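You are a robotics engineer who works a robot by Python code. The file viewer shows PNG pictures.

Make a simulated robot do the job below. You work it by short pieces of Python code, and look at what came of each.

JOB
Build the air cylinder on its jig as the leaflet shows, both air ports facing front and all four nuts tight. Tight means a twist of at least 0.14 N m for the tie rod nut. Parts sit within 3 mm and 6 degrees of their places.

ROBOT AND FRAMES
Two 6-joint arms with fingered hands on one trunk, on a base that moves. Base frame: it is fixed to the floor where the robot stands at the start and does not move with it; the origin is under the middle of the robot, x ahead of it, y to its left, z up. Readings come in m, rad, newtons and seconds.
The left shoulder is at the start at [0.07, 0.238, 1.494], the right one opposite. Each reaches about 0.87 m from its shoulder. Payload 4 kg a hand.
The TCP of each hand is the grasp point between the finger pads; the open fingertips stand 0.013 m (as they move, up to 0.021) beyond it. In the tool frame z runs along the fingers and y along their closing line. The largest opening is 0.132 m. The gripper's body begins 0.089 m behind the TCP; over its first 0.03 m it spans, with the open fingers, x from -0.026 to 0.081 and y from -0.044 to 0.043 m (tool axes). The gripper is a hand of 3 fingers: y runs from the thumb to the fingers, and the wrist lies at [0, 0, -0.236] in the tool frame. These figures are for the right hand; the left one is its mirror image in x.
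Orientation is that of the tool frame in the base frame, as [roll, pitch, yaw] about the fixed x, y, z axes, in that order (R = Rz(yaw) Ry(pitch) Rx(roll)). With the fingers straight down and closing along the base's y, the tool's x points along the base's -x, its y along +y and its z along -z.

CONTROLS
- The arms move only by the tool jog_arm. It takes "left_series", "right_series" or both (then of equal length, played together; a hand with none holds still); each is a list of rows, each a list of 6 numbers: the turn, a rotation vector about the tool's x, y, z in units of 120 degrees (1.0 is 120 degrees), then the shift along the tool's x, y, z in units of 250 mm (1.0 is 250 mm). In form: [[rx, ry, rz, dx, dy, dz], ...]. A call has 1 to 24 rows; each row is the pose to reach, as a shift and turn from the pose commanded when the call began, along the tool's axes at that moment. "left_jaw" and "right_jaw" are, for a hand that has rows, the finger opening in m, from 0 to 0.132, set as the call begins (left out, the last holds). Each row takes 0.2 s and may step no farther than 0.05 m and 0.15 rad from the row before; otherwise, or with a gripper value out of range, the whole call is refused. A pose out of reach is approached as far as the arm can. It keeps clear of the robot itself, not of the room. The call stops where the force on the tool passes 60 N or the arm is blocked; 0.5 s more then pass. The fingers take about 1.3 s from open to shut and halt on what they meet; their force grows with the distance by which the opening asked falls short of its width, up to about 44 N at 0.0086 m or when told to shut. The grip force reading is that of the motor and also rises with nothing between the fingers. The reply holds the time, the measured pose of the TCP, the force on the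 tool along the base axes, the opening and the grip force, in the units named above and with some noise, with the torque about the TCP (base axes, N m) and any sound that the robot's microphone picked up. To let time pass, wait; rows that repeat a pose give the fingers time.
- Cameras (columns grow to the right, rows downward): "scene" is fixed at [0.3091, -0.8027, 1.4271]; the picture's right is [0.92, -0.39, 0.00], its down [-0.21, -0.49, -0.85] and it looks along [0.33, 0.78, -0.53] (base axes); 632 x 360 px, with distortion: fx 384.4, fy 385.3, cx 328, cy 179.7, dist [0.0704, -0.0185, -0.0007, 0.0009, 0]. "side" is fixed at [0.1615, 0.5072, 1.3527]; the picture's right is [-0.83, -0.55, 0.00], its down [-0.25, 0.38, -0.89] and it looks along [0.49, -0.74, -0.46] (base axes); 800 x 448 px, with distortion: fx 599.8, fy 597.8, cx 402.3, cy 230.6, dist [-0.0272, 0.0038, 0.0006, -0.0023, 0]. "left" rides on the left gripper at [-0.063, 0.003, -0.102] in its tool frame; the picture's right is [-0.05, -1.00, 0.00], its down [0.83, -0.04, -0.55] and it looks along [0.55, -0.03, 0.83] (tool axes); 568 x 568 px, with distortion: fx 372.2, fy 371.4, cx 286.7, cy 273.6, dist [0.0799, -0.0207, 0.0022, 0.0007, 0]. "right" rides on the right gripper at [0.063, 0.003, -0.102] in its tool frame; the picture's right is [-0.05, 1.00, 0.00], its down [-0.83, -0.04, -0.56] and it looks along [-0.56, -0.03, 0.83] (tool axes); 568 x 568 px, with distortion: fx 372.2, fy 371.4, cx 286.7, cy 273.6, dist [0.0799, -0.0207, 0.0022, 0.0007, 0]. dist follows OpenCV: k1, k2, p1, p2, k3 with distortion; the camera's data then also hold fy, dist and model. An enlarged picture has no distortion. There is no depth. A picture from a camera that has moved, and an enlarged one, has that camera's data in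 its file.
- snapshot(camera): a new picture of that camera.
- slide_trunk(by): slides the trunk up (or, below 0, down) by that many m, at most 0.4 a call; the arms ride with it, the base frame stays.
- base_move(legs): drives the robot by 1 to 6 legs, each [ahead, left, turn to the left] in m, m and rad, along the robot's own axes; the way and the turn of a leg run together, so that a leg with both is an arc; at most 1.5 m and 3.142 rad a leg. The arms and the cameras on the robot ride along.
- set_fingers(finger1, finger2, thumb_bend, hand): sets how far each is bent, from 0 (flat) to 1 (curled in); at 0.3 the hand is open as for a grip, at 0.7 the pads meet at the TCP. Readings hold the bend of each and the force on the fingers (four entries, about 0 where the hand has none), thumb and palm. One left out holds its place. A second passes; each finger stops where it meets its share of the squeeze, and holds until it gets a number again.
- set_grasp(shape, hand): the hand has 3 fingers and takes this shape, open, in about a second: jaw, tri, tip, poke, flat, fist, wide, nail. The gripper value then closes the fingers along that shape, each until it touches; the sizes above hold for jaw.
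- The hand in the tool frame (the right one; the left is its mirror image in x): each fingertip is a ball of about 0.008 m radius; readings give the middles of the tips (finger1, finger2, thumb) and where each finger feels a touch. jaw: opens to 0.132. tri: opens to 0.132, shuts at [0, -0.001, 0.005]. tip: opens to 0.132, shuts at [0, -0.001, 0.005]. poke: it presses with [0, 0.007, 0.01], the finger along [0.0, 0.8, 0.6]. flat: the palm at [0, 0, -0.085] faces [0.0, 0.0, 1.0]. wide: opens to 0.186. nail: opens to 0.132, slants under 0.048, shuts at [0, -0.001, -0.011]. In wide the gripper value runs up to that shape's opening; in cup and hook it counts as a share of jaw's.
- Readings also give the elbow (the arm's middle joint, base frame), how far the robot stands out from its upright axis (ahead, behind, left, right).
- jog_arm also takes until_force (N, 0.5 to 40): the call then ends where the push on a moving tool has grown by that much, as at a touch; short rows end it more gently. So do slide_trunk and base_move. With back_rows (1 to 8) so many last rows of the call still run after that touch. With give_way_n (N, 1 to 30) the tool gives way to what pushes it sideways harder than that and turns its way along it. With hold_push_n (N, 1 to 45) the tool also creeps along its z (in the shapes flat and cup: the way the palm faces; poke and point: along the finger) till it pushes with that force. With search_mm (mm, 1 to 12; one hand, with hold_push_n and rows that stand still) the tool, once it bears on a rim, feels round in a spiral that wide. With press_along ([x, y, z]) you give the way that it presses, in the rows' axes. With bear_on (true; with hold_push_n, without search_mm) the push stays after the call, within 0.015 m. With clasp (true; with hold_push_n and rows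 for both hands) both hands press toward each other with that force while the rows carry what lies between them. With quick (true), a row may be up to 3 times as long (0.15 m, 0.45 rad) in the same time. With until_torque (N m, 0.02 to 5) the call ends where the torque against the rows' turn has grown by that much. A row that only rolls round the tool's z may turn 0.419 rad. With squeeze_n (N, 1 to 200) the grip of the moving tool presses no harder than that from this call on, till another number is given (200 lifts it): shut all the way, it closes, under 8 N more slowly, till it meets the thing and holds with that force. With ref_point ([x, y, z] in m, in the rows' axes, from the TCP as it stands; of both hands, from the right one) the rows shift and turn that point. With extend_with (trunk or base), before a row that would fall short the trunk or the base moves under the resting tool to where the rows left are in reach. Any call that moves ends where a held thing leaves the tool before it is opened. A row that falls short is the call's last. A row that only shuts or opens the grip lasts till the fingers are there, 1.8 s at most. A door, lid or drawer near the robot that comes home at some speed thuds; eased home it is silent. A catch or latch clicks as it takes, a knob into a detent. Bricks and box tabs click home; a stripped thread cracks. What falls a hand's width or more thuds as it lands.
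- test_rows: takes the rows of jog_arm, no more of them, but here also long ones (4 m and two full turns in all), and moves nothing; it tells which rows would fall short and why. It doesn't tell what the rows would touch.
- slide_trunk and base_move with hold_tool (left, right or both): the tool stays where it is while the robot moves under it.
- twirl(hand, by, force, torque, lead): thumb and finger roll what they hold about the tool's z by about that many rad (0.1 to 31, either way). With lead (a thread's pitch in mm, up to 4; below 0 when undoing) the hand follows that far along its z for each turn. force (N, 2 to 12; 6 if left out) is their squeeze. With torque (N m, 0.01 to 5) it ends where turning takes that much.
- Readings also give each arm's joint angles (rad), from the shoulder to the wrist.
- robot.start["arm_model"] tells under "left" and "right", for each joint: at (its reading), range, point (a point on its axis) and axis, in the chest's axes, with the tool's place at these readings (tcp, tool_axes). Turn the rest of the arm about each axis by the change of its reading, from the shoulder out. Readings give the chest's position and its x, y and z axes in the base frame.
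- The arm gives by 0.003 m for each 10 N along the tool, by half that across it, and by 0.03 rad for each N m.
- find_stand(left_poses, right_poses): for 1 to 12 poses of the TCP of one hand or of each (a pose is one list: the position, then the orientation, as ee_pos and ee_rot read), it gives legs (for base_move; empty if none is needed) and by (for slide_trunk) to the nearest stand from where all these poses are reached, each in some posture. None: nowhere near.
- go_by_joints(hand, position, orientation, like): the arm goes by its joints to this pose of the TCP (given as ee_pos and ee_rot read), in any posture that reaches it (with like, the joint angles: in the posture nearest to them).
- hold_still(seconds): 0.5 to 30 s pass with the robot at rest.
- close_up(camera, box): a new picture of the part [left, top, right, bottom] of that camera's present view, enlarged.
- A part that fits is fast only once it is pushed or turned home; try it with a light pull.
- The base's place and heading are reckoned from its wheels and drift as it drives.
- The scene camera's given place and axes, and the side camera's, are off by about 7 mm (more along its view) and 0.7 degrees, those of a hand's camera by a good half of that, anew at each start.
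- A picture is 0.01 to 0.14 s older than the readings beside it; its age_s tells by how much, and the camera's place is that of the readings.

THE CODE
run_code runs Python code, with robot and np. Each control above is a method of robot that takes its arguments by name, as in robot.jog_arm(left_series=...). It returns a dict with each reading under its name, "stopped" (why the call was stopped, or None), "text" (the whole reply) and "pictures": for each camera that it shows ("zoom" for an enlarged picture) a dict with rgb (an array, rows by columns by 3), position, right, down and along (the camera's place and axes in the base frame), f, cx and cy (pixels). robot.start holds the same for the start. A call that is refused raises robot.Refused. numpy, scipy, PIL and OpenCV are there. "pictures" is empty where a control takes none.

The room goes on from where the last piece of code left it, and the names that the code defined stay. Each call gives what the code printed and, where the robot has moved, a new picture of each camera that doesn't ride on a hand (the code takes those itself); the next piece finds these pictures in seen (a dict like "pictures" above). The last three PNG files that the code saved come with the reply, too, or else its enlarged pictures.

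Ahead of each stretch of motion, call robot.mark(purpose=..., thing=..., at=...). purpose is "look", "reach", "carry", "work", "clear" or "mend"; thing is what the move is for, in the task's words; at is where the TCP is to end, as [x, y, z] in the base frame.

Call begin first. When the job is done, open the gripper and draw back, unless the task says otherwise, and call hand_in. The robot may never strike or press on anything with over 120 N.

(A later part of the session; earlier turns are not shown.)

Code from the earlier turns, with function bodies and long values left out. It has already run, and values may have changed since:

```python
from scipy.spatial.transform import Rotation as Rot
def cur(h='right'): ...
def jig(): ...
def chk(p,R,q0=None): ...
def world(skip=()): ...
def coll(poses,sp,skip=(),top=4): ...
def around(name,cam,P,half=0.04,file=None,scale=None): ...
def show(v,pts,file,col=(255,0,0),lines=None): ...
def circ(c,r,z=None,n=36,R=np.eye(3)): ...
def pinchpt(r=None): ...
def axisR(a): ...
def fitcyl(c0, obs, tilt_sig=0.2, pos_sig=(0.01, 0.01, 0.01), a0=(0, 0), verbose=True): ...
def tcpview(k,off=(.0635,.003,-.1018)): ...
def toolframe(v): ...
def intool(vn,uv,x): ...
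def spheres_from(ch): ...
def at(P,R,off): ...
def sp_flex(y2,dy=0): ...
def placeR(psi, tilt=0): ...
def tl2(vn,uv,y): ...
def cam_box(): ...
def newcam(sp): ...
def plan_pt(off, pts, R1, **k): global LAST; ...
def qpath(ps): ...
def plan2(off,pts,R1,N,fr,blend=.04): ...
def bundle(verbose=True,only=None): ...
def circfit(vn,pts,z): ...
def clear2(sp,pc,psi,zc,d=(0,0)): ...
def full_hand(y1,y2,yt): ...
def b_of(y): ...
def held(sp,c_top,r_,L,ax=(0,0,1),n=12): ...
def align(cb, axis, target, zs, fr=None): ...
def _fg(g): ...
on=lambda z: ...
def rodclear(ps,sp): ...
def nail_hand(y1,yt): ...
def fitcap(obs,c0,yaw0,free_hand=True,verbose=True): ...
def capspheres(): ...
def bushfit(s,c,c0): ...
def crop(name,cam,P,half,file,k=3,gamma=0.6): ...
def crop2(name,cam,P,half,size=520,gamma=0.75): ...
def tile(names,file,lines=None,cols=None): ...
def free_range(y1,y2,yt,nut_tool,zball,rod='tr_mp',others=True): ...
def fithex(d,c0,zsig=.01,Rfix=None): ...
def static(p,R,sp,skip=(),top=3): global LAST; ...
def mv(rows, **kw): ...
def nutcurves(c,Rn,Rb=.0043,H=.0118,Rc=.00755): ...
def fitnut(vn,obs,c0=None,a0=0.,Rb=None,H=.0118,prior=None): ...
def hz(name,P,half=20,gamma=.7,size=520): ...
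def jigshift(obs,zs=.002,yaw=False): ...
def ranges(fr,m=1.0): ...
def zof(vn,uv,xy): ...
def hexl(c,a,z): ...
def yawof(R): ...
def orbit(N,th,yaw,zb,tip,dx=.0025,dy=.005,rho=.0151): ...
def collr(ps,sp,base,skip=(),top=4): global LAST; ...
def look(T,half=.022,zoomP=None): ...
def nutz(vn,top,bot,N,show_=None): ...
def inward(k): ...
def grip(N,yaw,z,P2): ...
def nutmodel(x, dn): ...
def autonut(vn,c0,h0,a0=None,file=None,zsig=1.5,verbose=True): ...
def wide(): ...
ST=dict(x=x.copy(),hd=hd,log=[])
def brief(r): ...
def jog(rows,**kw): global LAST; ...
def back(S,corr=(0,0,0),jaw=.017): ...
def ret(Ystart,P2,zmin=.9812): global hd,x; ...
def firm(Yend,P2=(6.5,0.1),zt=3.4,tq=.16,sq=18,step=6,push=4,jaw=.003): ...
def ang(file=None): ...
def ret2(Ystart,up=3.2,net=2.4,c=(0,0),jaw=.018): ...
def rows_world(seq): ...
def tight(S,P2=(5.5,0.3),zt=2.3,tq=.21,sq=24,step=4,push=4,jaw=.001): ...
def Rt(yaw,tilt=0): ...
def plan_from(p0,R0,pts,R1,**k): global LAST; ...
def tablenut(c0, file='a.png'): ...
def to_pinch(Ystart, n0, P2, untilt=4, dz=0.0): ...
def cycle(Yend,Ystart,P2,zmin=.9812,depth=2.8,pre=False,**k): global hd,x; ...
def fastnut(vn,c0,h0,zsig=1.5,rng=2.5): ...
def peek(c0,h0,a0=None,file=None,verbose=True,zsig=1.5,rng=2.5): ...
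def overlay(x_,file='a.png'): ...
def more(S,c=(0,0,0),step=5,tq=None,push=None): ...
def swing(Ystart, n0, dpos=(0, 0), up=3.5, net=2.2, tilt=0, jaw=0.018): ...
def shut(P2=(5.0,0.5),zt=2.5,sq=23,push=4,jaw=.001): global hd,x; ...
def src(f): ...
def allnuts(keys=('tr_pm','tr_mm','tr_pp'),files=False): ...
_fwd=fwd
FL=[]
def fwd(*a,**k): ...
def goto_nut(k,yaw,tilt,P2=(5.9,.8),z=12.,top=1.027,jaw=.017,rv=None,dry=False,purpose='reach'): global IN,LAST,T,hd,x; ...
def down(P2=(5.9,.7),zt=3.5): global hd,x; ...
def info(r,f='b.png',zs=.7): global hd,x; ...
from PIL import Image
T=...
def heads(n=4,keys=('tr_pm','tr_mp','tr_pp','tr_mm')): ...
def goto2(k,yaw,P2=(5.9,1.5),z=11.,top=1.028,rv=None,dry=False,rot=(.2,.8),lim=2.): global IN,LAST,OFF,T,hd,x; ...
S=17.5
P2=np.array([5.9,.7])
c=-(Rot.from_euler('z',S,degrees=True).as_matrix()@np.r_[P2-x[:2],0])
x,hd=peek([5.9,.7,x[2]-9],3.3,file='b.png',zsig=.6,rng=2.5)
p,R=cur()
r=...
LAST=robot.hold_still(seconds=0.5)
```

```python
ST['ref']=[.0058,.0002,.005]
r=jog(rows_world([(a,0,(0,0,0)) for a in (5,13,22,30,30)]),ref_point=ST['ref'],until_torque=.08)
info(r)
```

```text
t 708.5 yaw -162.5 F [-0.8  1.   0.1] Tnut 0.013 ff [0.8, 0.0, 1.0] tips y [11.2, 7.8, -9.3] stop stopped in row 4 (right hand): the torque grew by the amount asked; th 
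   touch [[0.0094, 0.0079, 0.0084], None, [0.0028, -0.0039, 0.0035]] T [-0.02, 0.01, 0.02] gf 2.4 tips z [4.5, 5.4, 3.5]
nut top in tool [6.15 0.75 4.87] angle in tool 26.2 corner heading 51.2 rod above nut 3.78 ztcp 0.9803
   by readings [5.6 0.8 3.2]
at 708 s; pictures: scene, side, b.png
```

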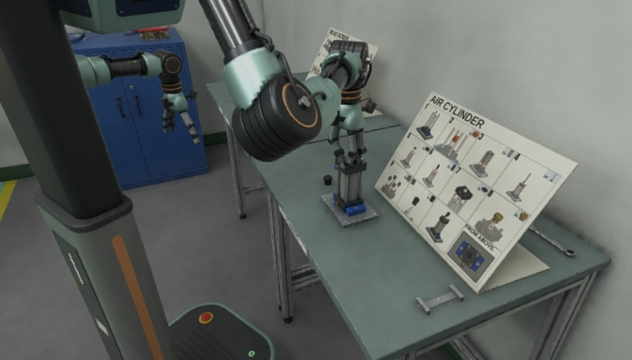

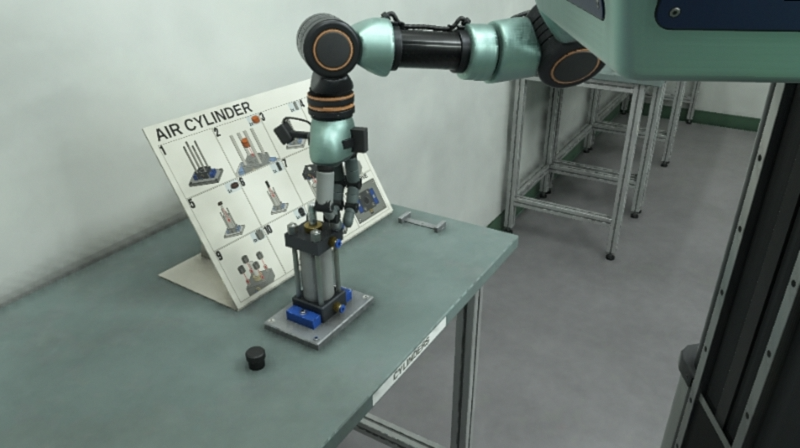

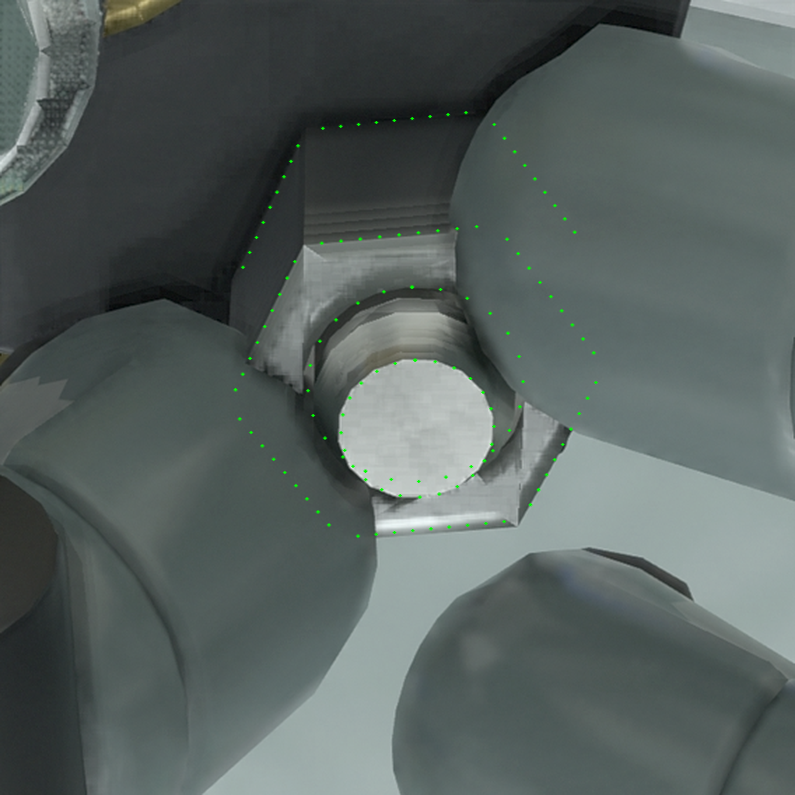

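```python
ST['ref']=[.0059,.0004,.005]
r=jog(rows_world([(a,0,(0,0,0)) for a in (5,11,16,16,16)]),ref_point=ST['ref'])
x[2]=3.2; info(r,zs=.4)
```

```text
t 709.7 yaw -178.7 F [ 0.8  0.6 -0.6] Tnut 0.026 ff [1.4, 0.1, 1.0] tips y [11.2, 9.0, -10.0] stop  
   touch [[0.0093, 0.0091, 0.0053], None, [0.004, -0.0052, 0.004]] T [-0.01, 0.0, 0.03] gf 0.7 tips z [4.5, 5.5, 4.3]
nut top in tool [6.49 0.69 4.18] angle in tool 11.6 corner heading 49.7 rod above nut 3.4 ztcp 0.98
   by readings [6.4 1.4 3.5]
at 710 s; pictures: scene, side, b.png
```

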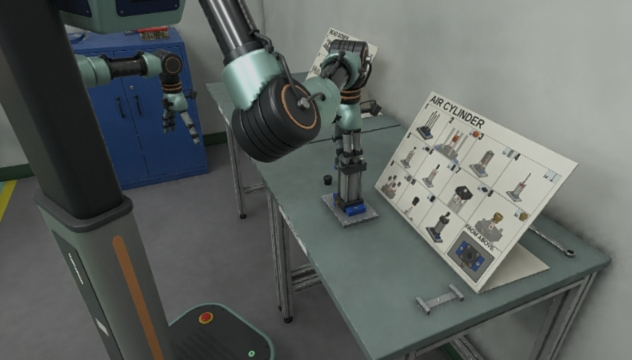

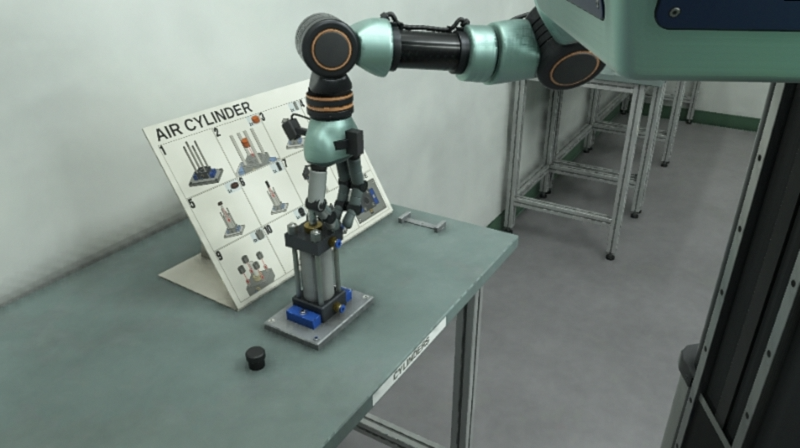

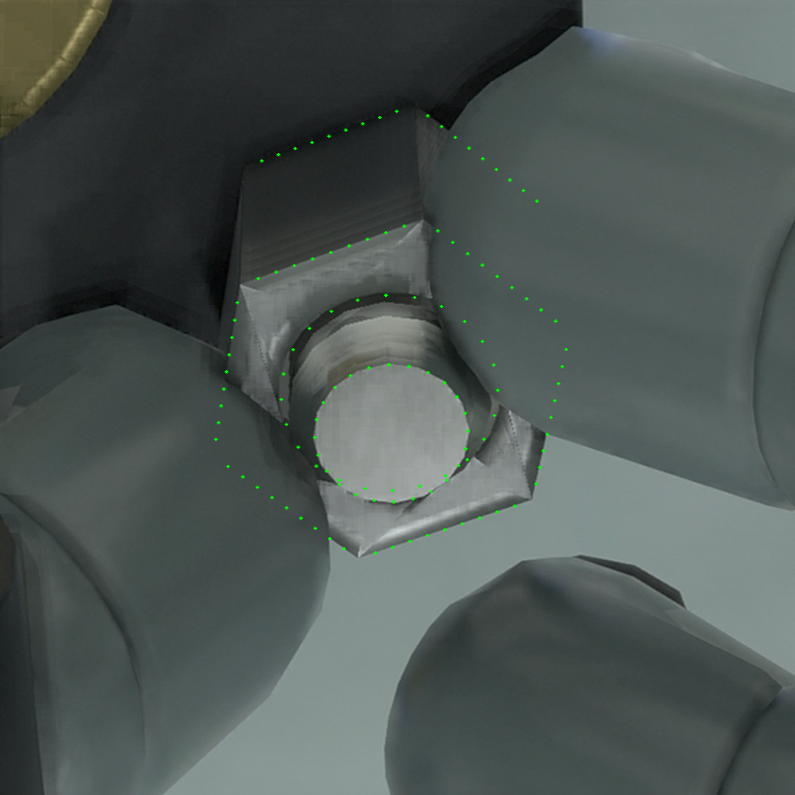

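```python
print(len(FL))
for r in FL[:-14]:
    t=r['right_fingertips']; print(r['clock'],[round(v[1]*1000,1) for v in t],'gf',r['right_grasp_force'],'op',r['right_opening'],[r['right_finger forces'][i] for i in(0,1,4)],r['right_ee_pos'],r['right_ft_torque'][2],r.get('heard',''))
print(ST)
```

```text
17
568.8 [7.8, 12.8, -10.4] gf 10.3 op 0.0107 [0.0, 3.1, 4.4] [0.6547, -0.0263, 0.9835] 0.01 
572.1 [5.4, 14.0, -10.0] gf 2.2 op 0.0034 [0.1, 3.4, 3.3] [0.6527, -0.026, 0.9827] 0.04 
575.4 [3.2, 12.2, -10.4] gf 12.0 op 0.0076 [0.0, 6.5, 8.0] [0.6526, -0.0253, 0.9823] 0.03 
{'x': array([ 6.4522,  0.6153,  0.361 , 55.9138, -0.09  ]), 'hd': np.float64(9.700826030043274), 'log': [np.float64(44.68124138774621), np.float64(63.5791072406565), np.float64(64.33410466751943), np.float64(56.77341815340563), np.float64(58.82791563657295), np.float64(63.194997434280594), np.float64(59.32577020620394), np.float64(60.13247027232305), np.float64(62.544608604800885), np.float64(57.70794696248362), np.float64(61.376017644673), np.float64(58.27534471763465), np.float64(60.49550042951677), np.float64(62.81665583740312), np.float64(59.70160919088508), np.float64(62.3322298330977), np.float64(49.13215042829145)], 'ref': [0.0059, 0.0004, 0.005]}
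at 710 s; pictures: none, as the robot has not moved
```

```python
LAST=robot.hold_still(seconds=1.0); x[2]=3.5; info(LAST,zs=.4); print(LAST['right_opening'],LAST['right_bend'],LAST['right_mean force'])
r=robot.close_up(camera='scene',box=[320,140,380,185]); Image.fromarray(r['pictures']['zoom']['rgb']).save('c.png')
```

```text
t 710.7 yaw -178.5 F [-0.2  0.1  0.1] Tnut -0.011 ff [1.4, 0.1, 0.9] tips y [11.2, 7.9, -10.0] stop  
   touch [[0.0095, 0.0091, 0.0047], None, [0.0042, -0.0048, 0.0047]] T [0.01, -0.01, -0.01] gf 1.2 tips z [4.5, 4.7, 4.3]
nut top in tool [6.37 0.8  4.25] angle in tool 11.7 corner heading 49.6 rod above nut 3.38 ztcp 0.9801
   by readings [6.5 1.5 3.5]
0.0044 [0.68, 0.7, 0.69] [0.64, -0.28, -0.08]
at 711 s; pictures: scene, side, b.png, c.png
```

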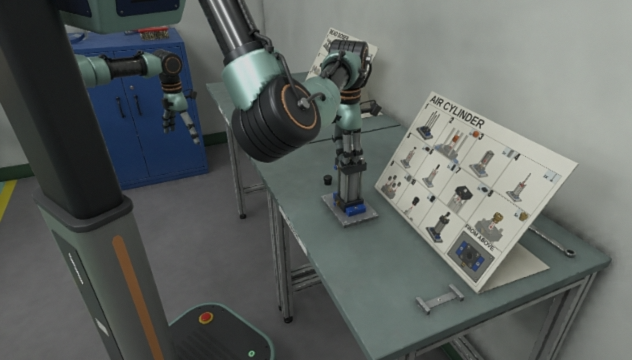

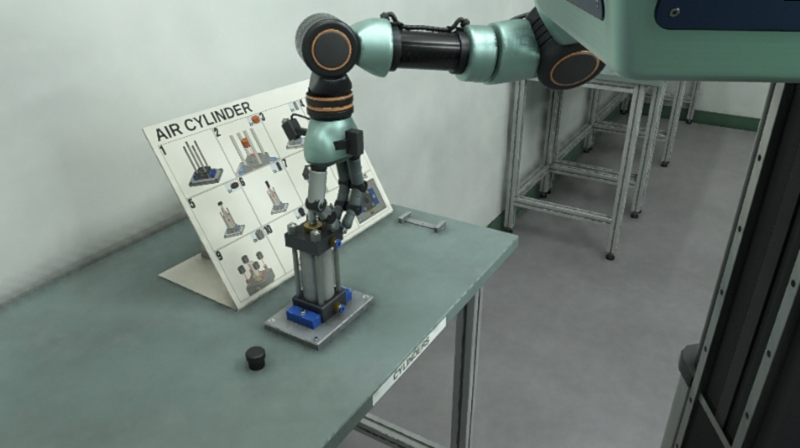

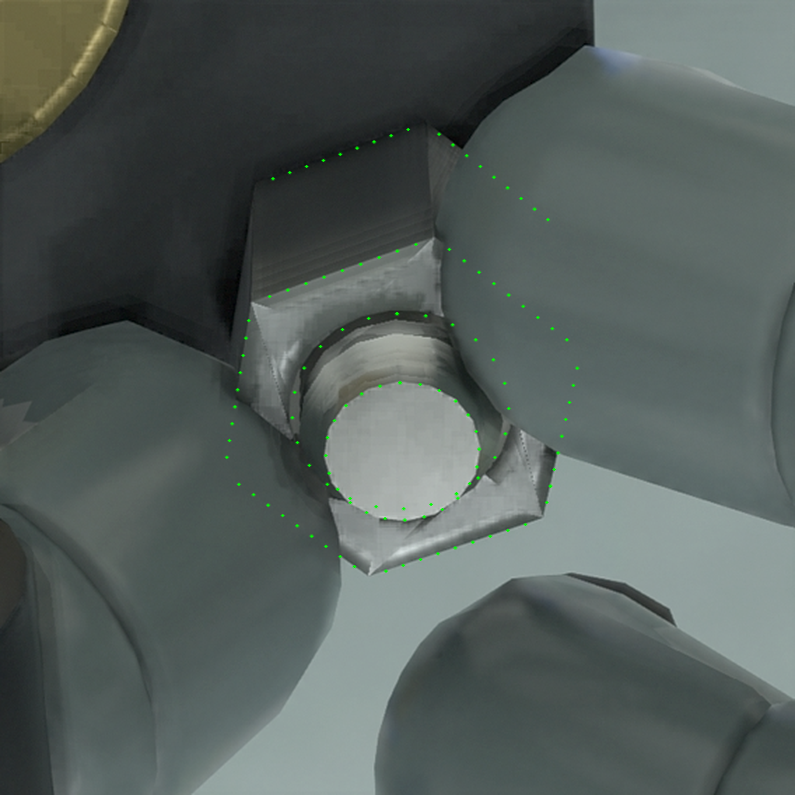

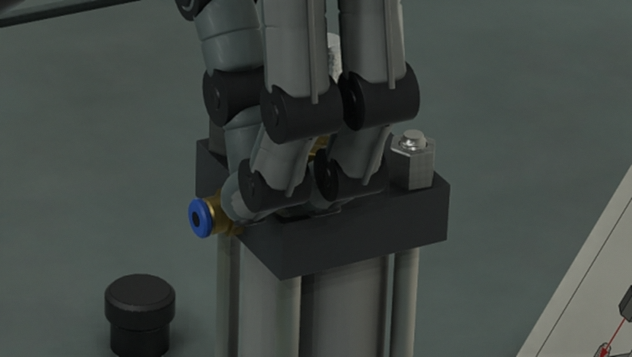

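```python
S=-22.5; n0=np.array([6.4,.8]); P2=np.array([5.8,.4]); c=-(Rot.from_euler('z',S,degrees=True).as_matrix()@np.r_[P2-n0,0])
r=jog(rows_world([(0,0,(0,0,-.3)),(-2,0,(0,0,-.5))]+[(S*k,0,tuple(c*k+[0,0,-.5])) for k in (.4,.75,1)]),jaw=.017,squeeze_n=14,ref_point=[n0[0]/1000,n0[1]/1000,.005]); 
x[:3]=[5.8,.4,4.1]; info(r,zs=.5)
```

```text
t 712.9 yaw -156.1 F [-0.4 -0.8 -0.2] Tnut 0.004 ff [0.0, 0.0, 0.0] tips y [16.7, 16.7, -16.7] stop  
   touch None T [-0.01, 0.0, 0.0] gf 0.2 tips z [4.9, 4.7, 3.8]
nut top in tool [5.6  0.33 4.55] angle in tool 33.8 corner heading 50.0 rod above nut 3.16 ztcp 0.9806
   by readings [5.4 0.2 4.3]
at 713 s; pictures: scene, side, b.png
```

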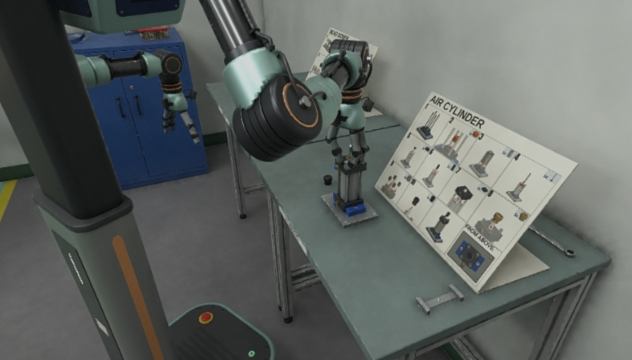

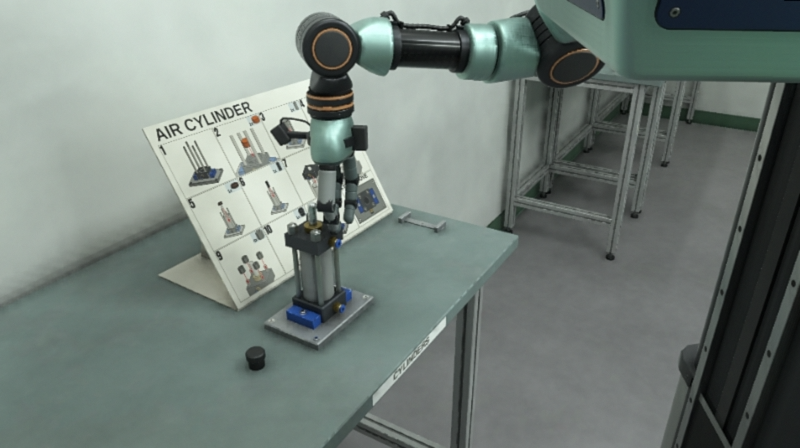

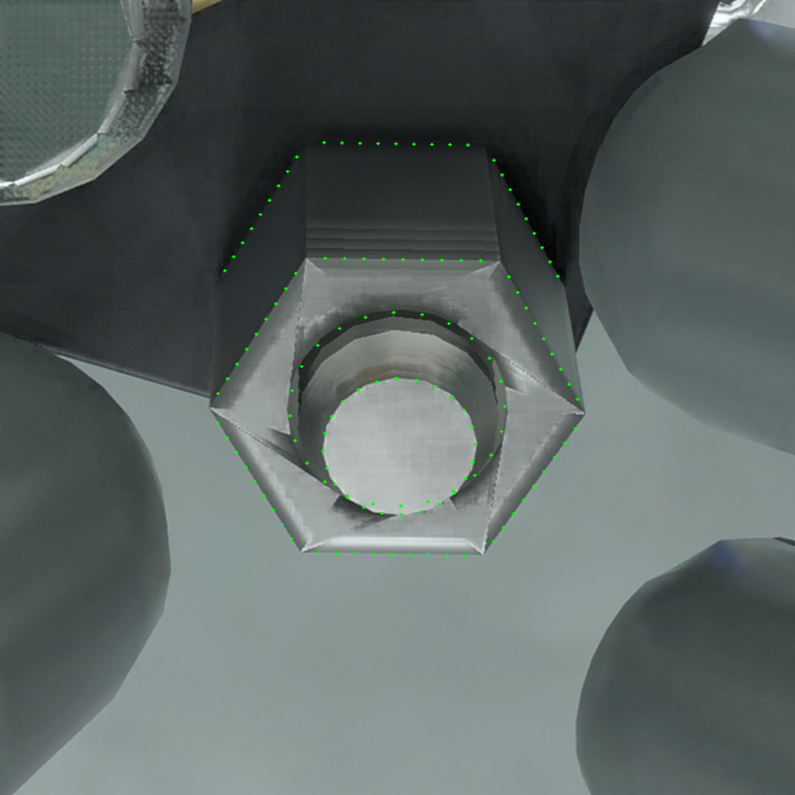

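```python
robot.mark(purpose='work',thing='tie rod nut',at=[float(v) for v in cur()[0]])
shut(P2=(5.8,0.4),zt=3.0,sq=12,push=2)
p,R=cur(); print(LAST['right_fingertips'],R.T@np.array(LAST['right_force']),(R.T@(T-[0,0,.0033]-p)*1000).round(1))
```

```text
t 714.6 yaw -156.2 F [-1.1  1.2  0.1] Tnut -0.009 ff [5.1, 0.0, 8.0] tips y [10.1, -3.8, -5.8] stop  
   touch [[0.0075, 0.0077, 0.011], None, [0.0011, -0.0036, 0.0021]] 12.4
nut top in tool [6.24 0.84 3.23] angle in tool 33.5 corner heading 50.2 rod above nut 3.49 ztcp 0.9789
[[0.0122, 0.0101, 0.005], [-0.0118, -0.0038, 0.0017], [-0.0003, -0.0058, 0.0016]] [-0.5217 -1.5423 -0.0955] [4.8 0.4 2. ]
at 715 s; pictures: scene, side, b.png
```

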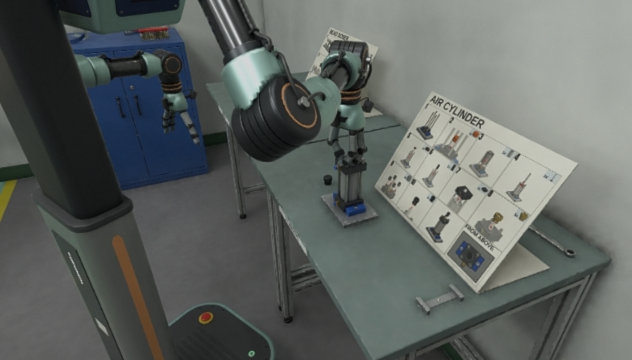

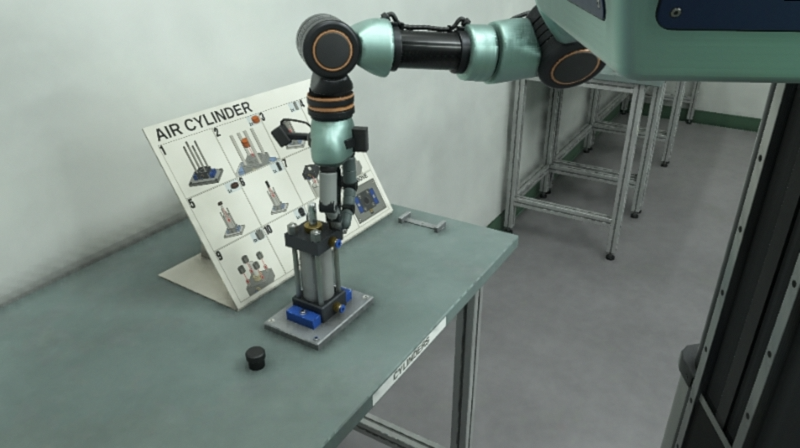

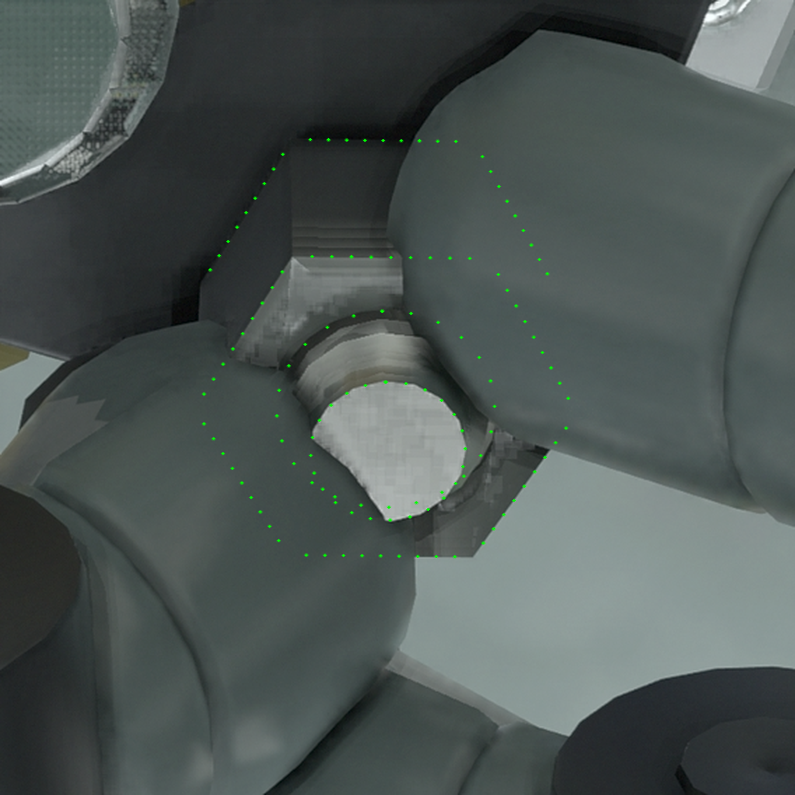

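```python
ST['ref']=[.0062,.0008,.005]
r=jog(rows_world([(a,0,(0,0,0)) for a in (4,9,15,15)]),ref_point=ST['ref'],until_torque=.2)
x[2]=3; info(r,zs=.5); print(cur()[1].T@np.array(LAST['right_force']))
```

```text
t 715.6 yaw -170.9 F [-0.6  2.6  1. ] Tnut -0.026 ff [7.2, 0.0, 9.7] tips y [10.1, -5.2, -4.9] stop  
   touch [[0.0092, 0.008, 0.0092], None, [0.0013, -0.0034, 0.003]] T [-0.01, -0.04, -0.01] gf 12.0 tips z [5.0, 0.7, 0.9]
nut top in tool [6.24 1.19 3.15] angle in tool 20.2 corner heading 48.8 rod above nut 3.44 ztcp 0.9789
   by readings [7.  2.4 2.8]
[-0.1804 -2.6646 -0.9936]
at 716 s; pictures: scene, side, b.png
```

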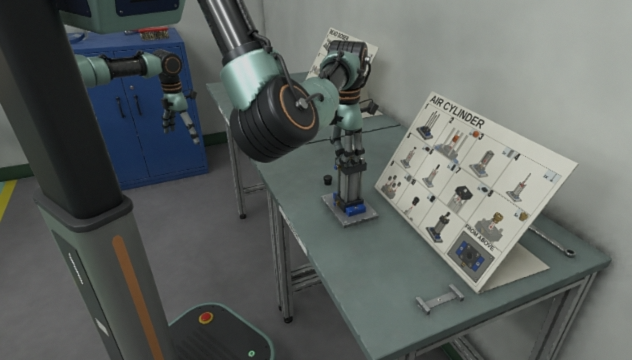

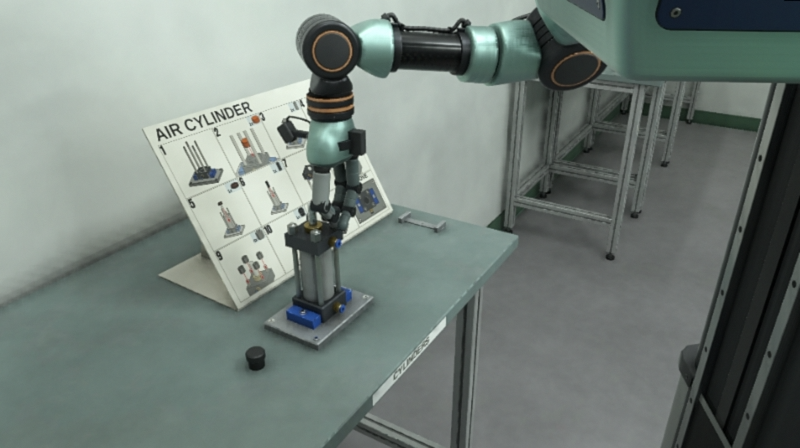

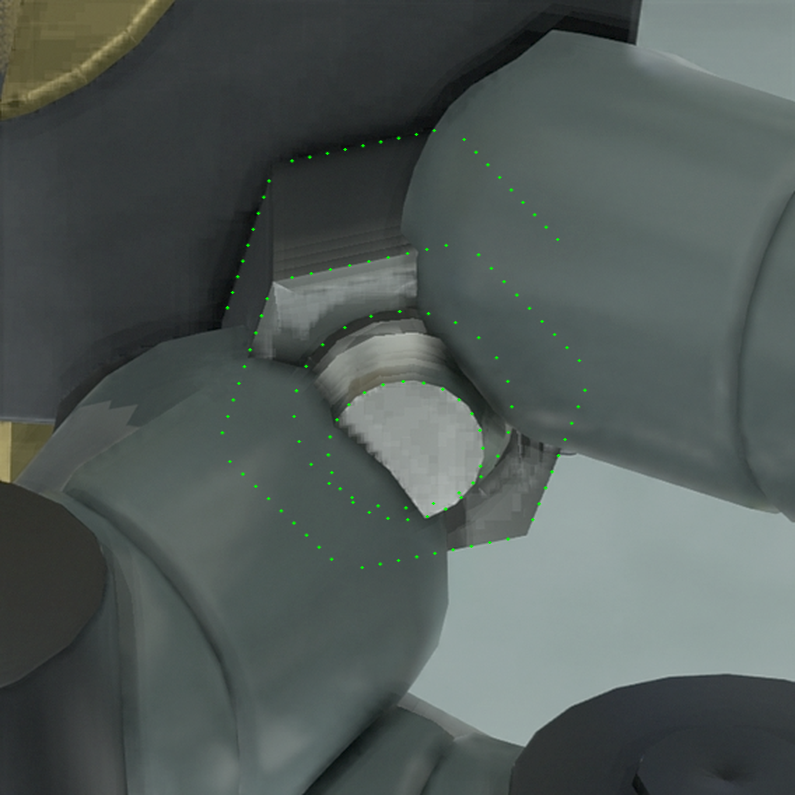

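```python
r=jog([(0,0,0,-.4,0,.2)]*4,jaw=.001,squeeze_n=22,hold_push_n=4)
x[:3]=[6.8,2.2,3.2]; ST['ref']=[.0068,.002,.005]; info(r,zs=.7); print(cur()[1].T@np.array(LAST['right_force']))
```

```text
t 716.5 yaw -171.1 F [-0.7  3.8  4.2] Tnut -0.016 ff [13.5, 0.0, 19.1] tips y [10.1, -10.8, -2.6] stop  
   touch [[0.0101, 0.0094, 0.0068], None, [0.0022, -0.0021, 0.0052]] T [0.08, 0.01, 0.01] gf 22.1 tips z [5.0, -2.4, 1.0]
nut top in tool [6.53 2.48 3.5 ] angle in tool 23.6 corner heading 45.3 rod above nut 3.42 ztcp 0.9793
   by readings [5.9 3.2 1.5]
[-0.0969 -3.8777 -4.1862]
at 717 s; pictures: scene, side, b.png
```

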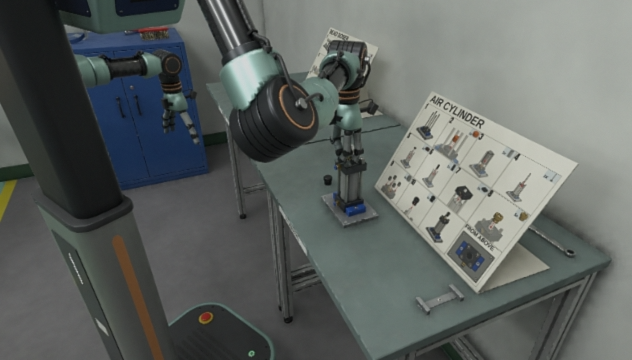

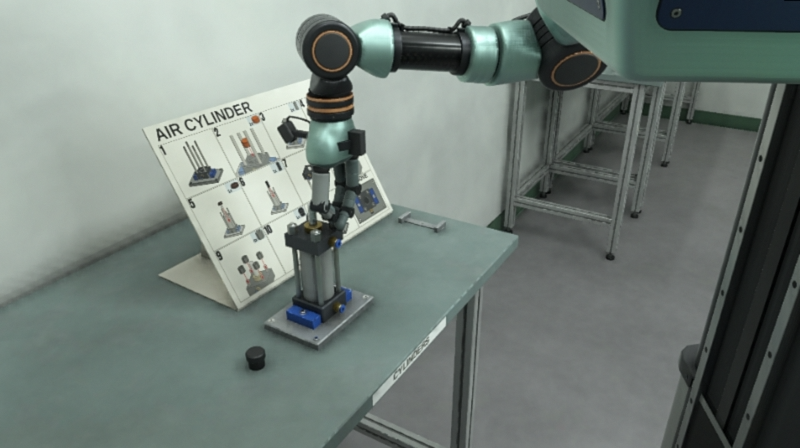

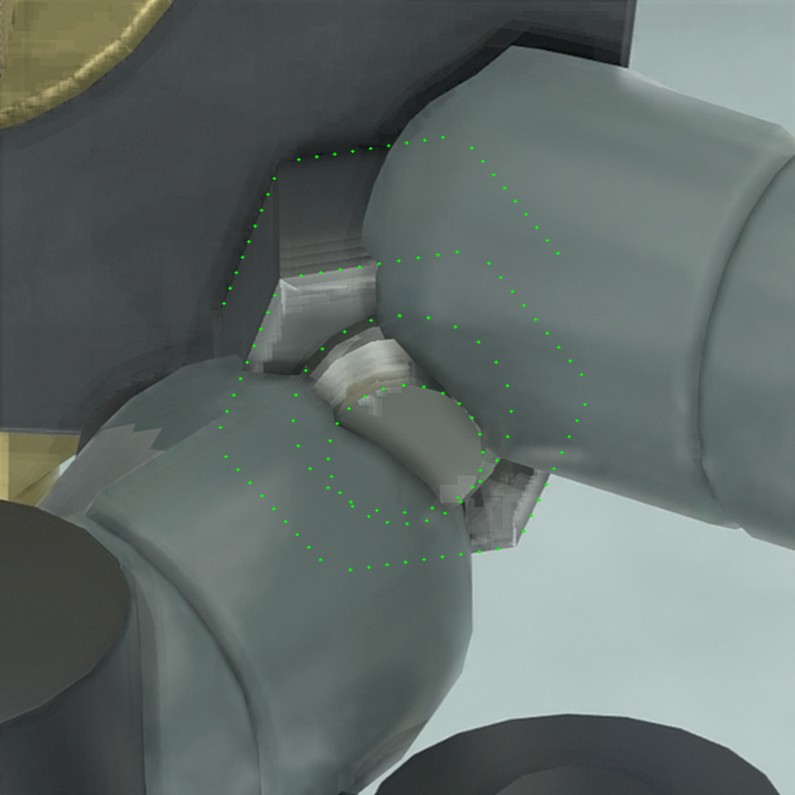

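```python
ST['ref']=[.0068,.002,.005]
r=jog(rows_world([(a,0,(-.3*min(1,a/8),0,.2)) for a in (4,9,14,19)]),ref_point=ST['ref'],until_torque=.26)
info(r,zs=.7); print(cur()[1].T@np.array(LAST['right_force']))
```

```text
t 717.6 yaw -177.7 F [1.2 2.2 2.3] Tnut -0.017 ff [13.9, 0.1, 20.3] tips y [10.1, -12.6, -2.3] stop stopped in row 4 (right hand): the torque grew by the amount asked; th 
   touch [[0.0098, 0.01, 0.0081], None, [0.0019, -0.0024, 0.0052]] T [0.04, -0.01, 0.0] gf 21.5 tips z [5.0, -2.9, -0.5]
nut top in tool [5.96 3.99 3.88] angle in tool 19.8 corner heading 42.6 rod above nut 3.78 ztcp 0.9793
   by readings [6.2 4.3 4.7]
[ 1.3029 -2.1731 -2.2693]
at 718 s; pictures: scene, side, b.png
```

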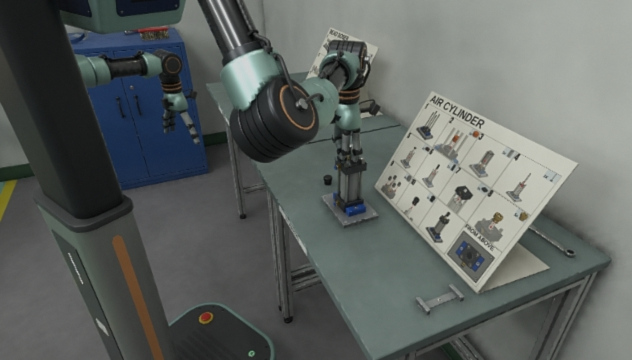

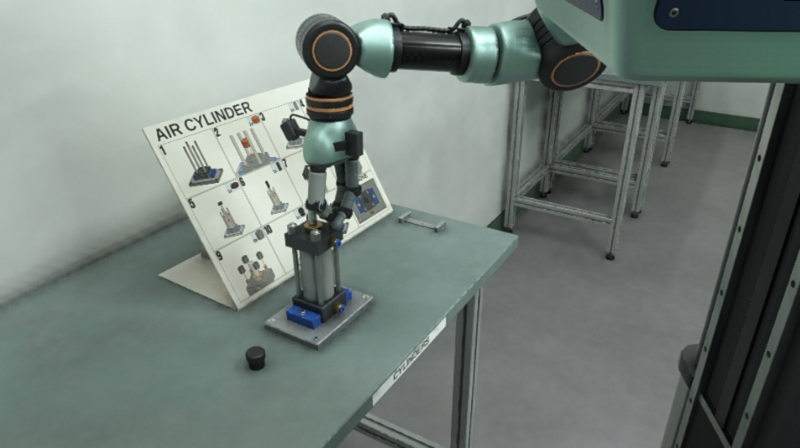

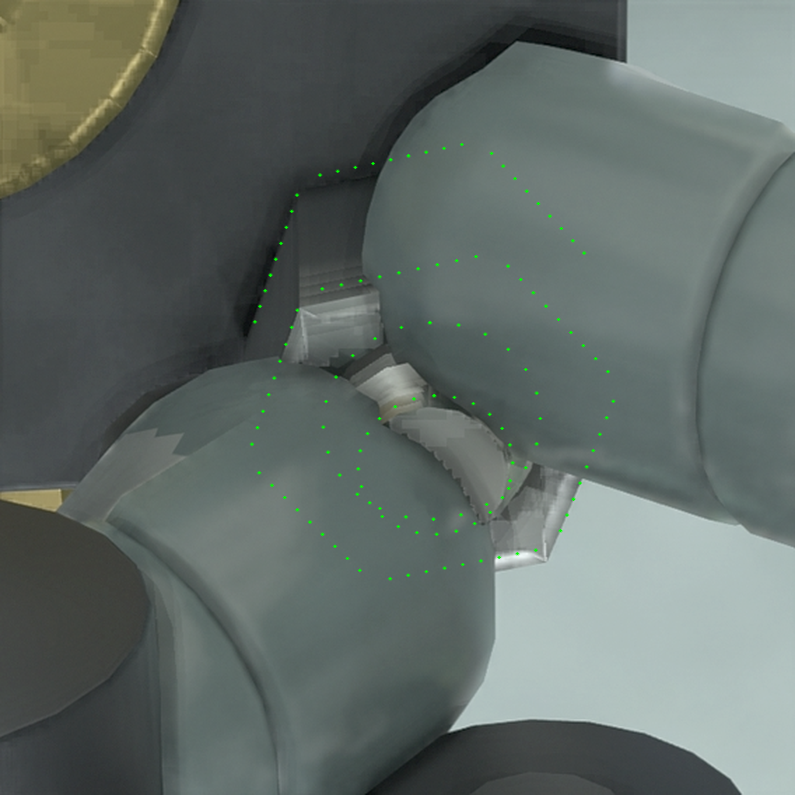

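```python
print(LAST['text'])
x,hd=peek([5.6,3.9,4.5],3.3,file='b.png',zsig=.4,rng=1.5)
```

```text
clock: 717.6
left_ee_pos: [0.3163, 0.4993, 0.8592]
left_ee_rot: [3.141, -0.002, -2.609]
left_force: [0.2, 0.3, -0.1]
left_ft_torque: [0.01, -0.02, 0.02]
left_opening: 0.1321
left_grasp_force: 0.1
left_shape: jaw
left_bend: [0.3, 0.3, 0.3]
left_finger forces: [0.0, 0.1, 0.0, 0.0, 0.1, 0.1]
left_fingertips: [[-0.012, 0.074, 0.0052], [0.0118, 0.0739, 0.0054], [-0.0001, -0.0751, 0.0041]]
left_joint angles: [-0.307, 0.272, 0.0, 1.812, 0.26, -1.497, 1.635]
left_elbow: [0.0393, 0.3498, 1.1468]
right_ee_pos: [0.6537, -0.0662, 0.9807]
right_ee_rot: [-3.131, -0.006, 0.041]
right_force: [1.2, 2.2, 2.3]
right_ft_torque: [0.04, -0.01, 0.0]
right_opening: 0.0
right_grasp_force: 21.5
right_shape: tip
right_bend: [0.69, 0.79, 0.73]
right_finger forces: [13.9, 0.1, 0.1, 0.0, 20.3, 0.1]
right_fingertips: [[0.0122, 0.0101, 0.005], [-0.0123, -0.0126, -0.0029], [0.0003, -0.0023, -0.0005]]
right_touch: [[0.0098, 0.01, 0.0081], -, [0.0019, -0.0024, 0.0052]]
right_joint angles: [-0.337, 0.668, 0.0, 2.129, 0.63, -1.667, 2.396]
right_elbow: [0.4332, -0.3022, 1.2076]
right joints allow a turn about the tool's z of: [0.524, -5.411]
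trunk travel left (down, up): [-0.898, 0.042]
robot x, y, heading: [0.2032, 0.0697, 0.532]
stands out: [0.406, 0.261, 0.395, 0.512]
chest position: [0.2012, 0.0703, 1.4516]
chest axes: [[0.8622, 0.5066, -0.0014], [-0.5066, 0.8622, -0.0002], [0.0011, 0.0009, 1.0]]
stopped in row 4 (right hand): the torque grew by the amount asked; the commanded pose is now the measured one
nut top in tool [5.18 3.82 4.35] angle in tool 18.7 corner heading 43.7 rod above nut 3.66 ztcp 0.9799
at 718 s; pictures: b.png
```

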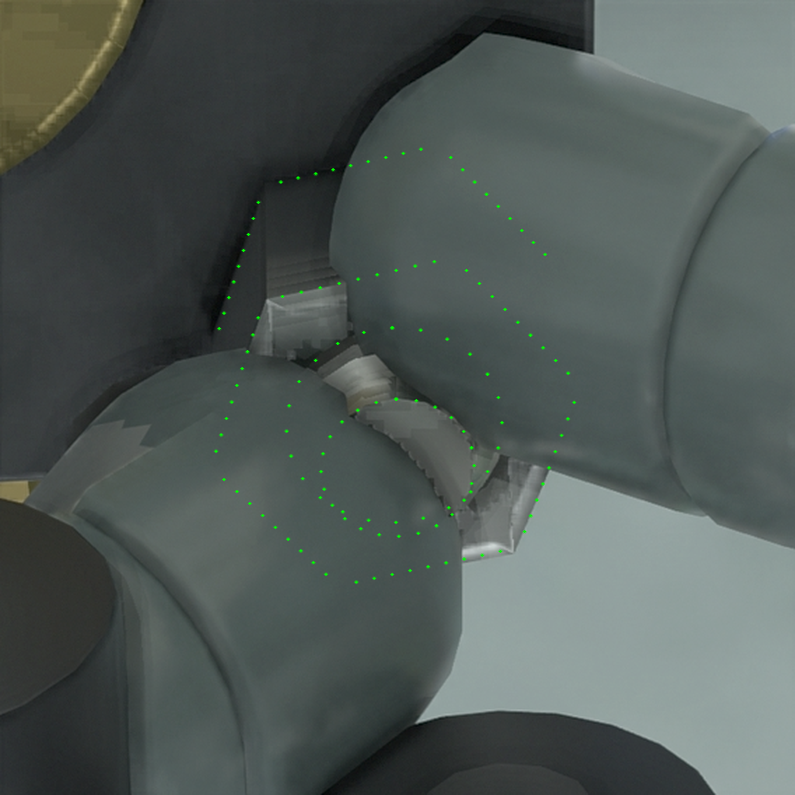

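```python
ST['ref']=[.006,.0035,.005]
r=jog(rows_world([(a,0,(-1.0*min(1,a/4),0,.8*min(1,a/4))) for a in (2,4,6,8,10)]),ref_point=ST['ref'],until_torque=.3)
x[:3]=[6.3,3.8,3.8]; info(r,zs=.5); print(cur()[1].T@np.array(LAST['right_force']))
```

```text
t 718.9 yaw 172.8 F [4.5 6.3 6.9] Tnut 0.016 ff [19.0, 0.0, 29.6] tips y [11.5, -12.2, 0.6] stop  
   touch [[0.0098, 0.011, 0.0099], None, [0.0012, 0.0003, 0.0058]] T [0.1, -0.02, 0.07] gf 21.9 tips z [6.0, -2.3, -0.5]
nut top in tool [4.54 2.82 3.58] angle in tool 30.9 corner heading 21.8 rod above nut 2.4 ztcp 0.9804
   by readings [4.1 4.6 5. ]
[ 3.7414 -6.9014 -6.7766]
at 719 s; pictures: scene, side, b.png
```

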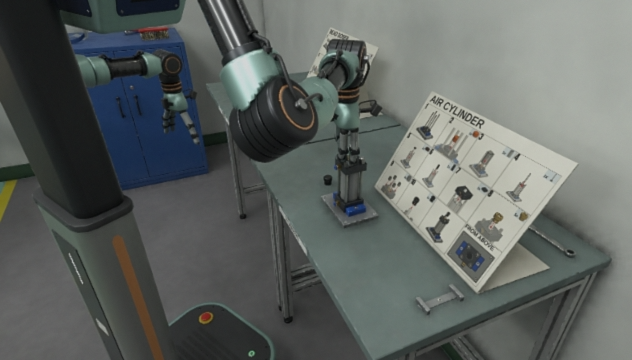

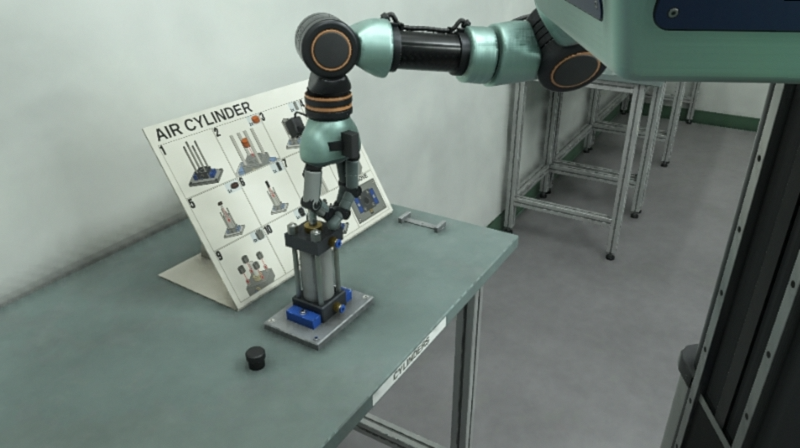

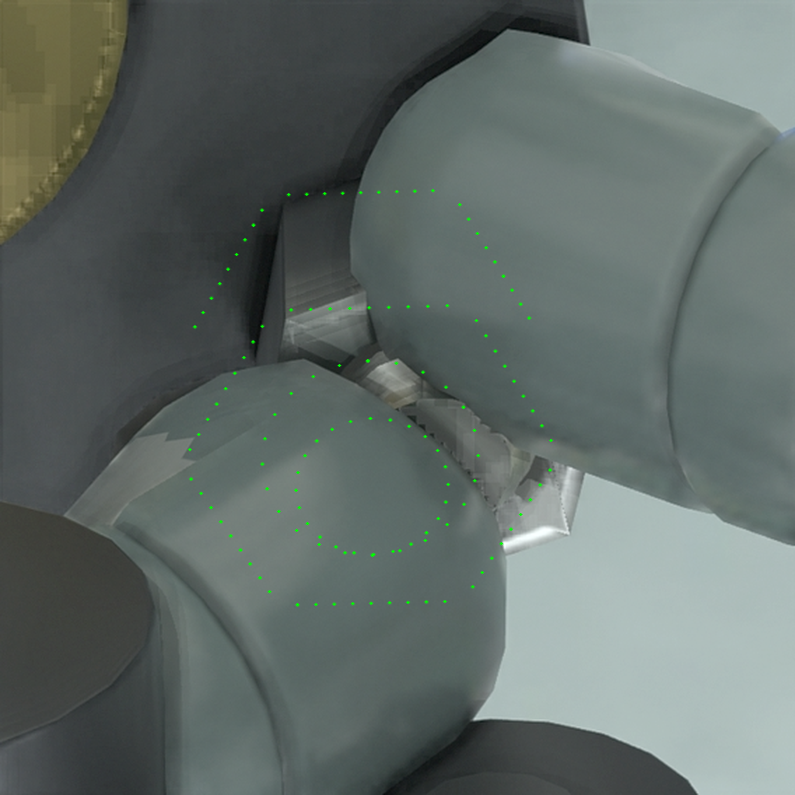

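```python
robot.mark(purpose='mend',thing='tie rod nut',at=[float(v) for v in cur()[0]])
S=-20; n0=np.array([4.6,4.7])
r=jog(rows_world([(0,0,(-.3,.5,-1)),(0,0,(-.3,1,-1.5)),(-3,0,(-.3,1.3,-1.5)),(-11,0,(-.3,1.3,-1.5)),(S,0,(-.3,1.3,-1.5))]),jaw=.017,squeeze_n=14,ref_point=[n0[0]/1000,n0[1]/1000,.005]); brief(r); print(r.get('right_touch'))
p,R=cur(); c0=R.T@(T-[0,0,.0033]-p)*1000; print(c0); x,hd=peek(c0,3.3,file='b.png',zsig=.7,rng=2.5)
```

```text
t 720.4 yaw -167.5 F [ 1.3 -0.2  2.6] Tnut -0.011 ff [0.0, 0.1, 0.0] tips y [17.6, 16.5, -17.6] stop  
None
[8.9567 2.5763 3.0582]
nut top in tool [7.68 1.99 4.26] angle in tool 30.2 corner heading 42.4 rod above nut 3.64 ztcp 0.9798
at 720 s; pictures: scene, side, b.png
```

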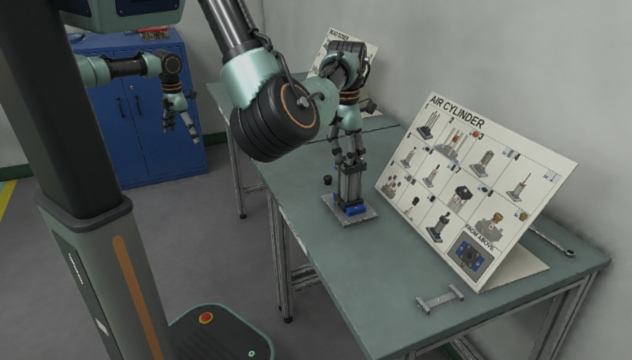

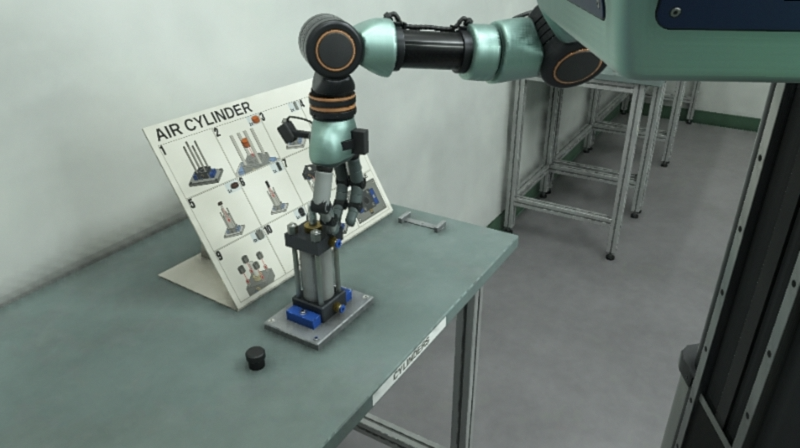

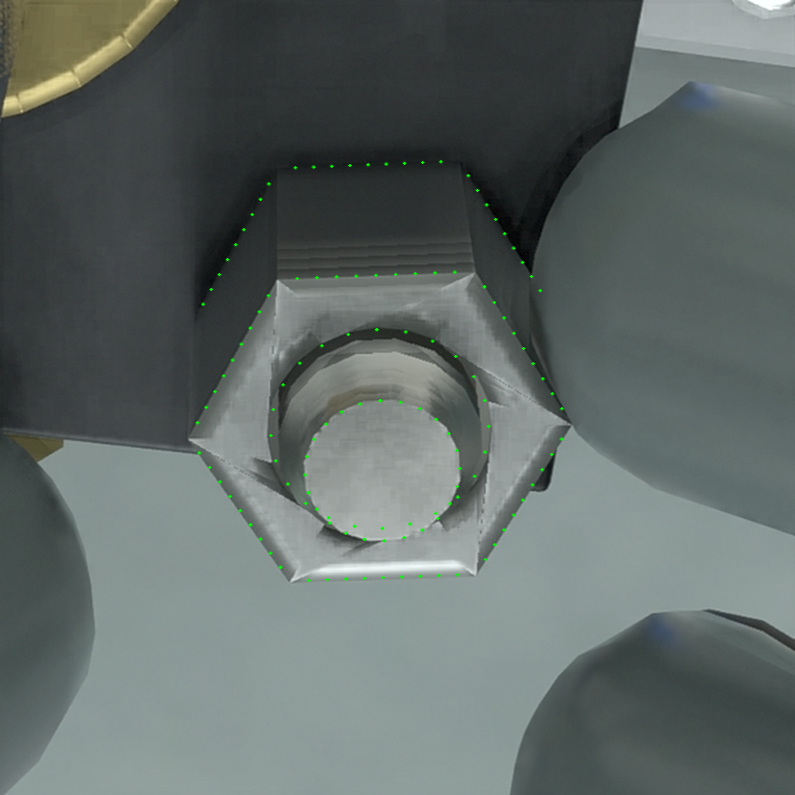

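```python
S=-2.5; n0=np.array([8.2,2.1]); P2=np.array([6.1,.3]); c=-(Rot.from_euler('z',S,degrees=True).as_matrix()@np.r_[P2-n0,0])
r=jog(rows_world([(S*k,0,tuple(c*k+[0,0,-.5*k])) for k in (.6,1,1)]),ref_point=[n0[0]/1000,n0[1]/1000,.005])
x[:3]=[6.1,.3,3.9]; info(r,zs=.5)
```

```text
t 721.1 yaw -165.2 F [ 0.1  0.2 -0.7] Tnut -0.012 ff [0.1, 0.1, 0.0] tips y [17.6, 16.5, -17.6] stop  
   touch None T [-0.02, -0.02, -0.01] gf 0.1 tips z [5.3, 4.7, 4.4]
nut top in tool [ 6.03 -0.57  4.2 ] angle in tool 32.0 corner heading 42.5 rod above nut 3.5 ztcp 0.9799
   by readings [5.8 0.3 3.6]
at 721 s; pictures: scene, side, b.png
```

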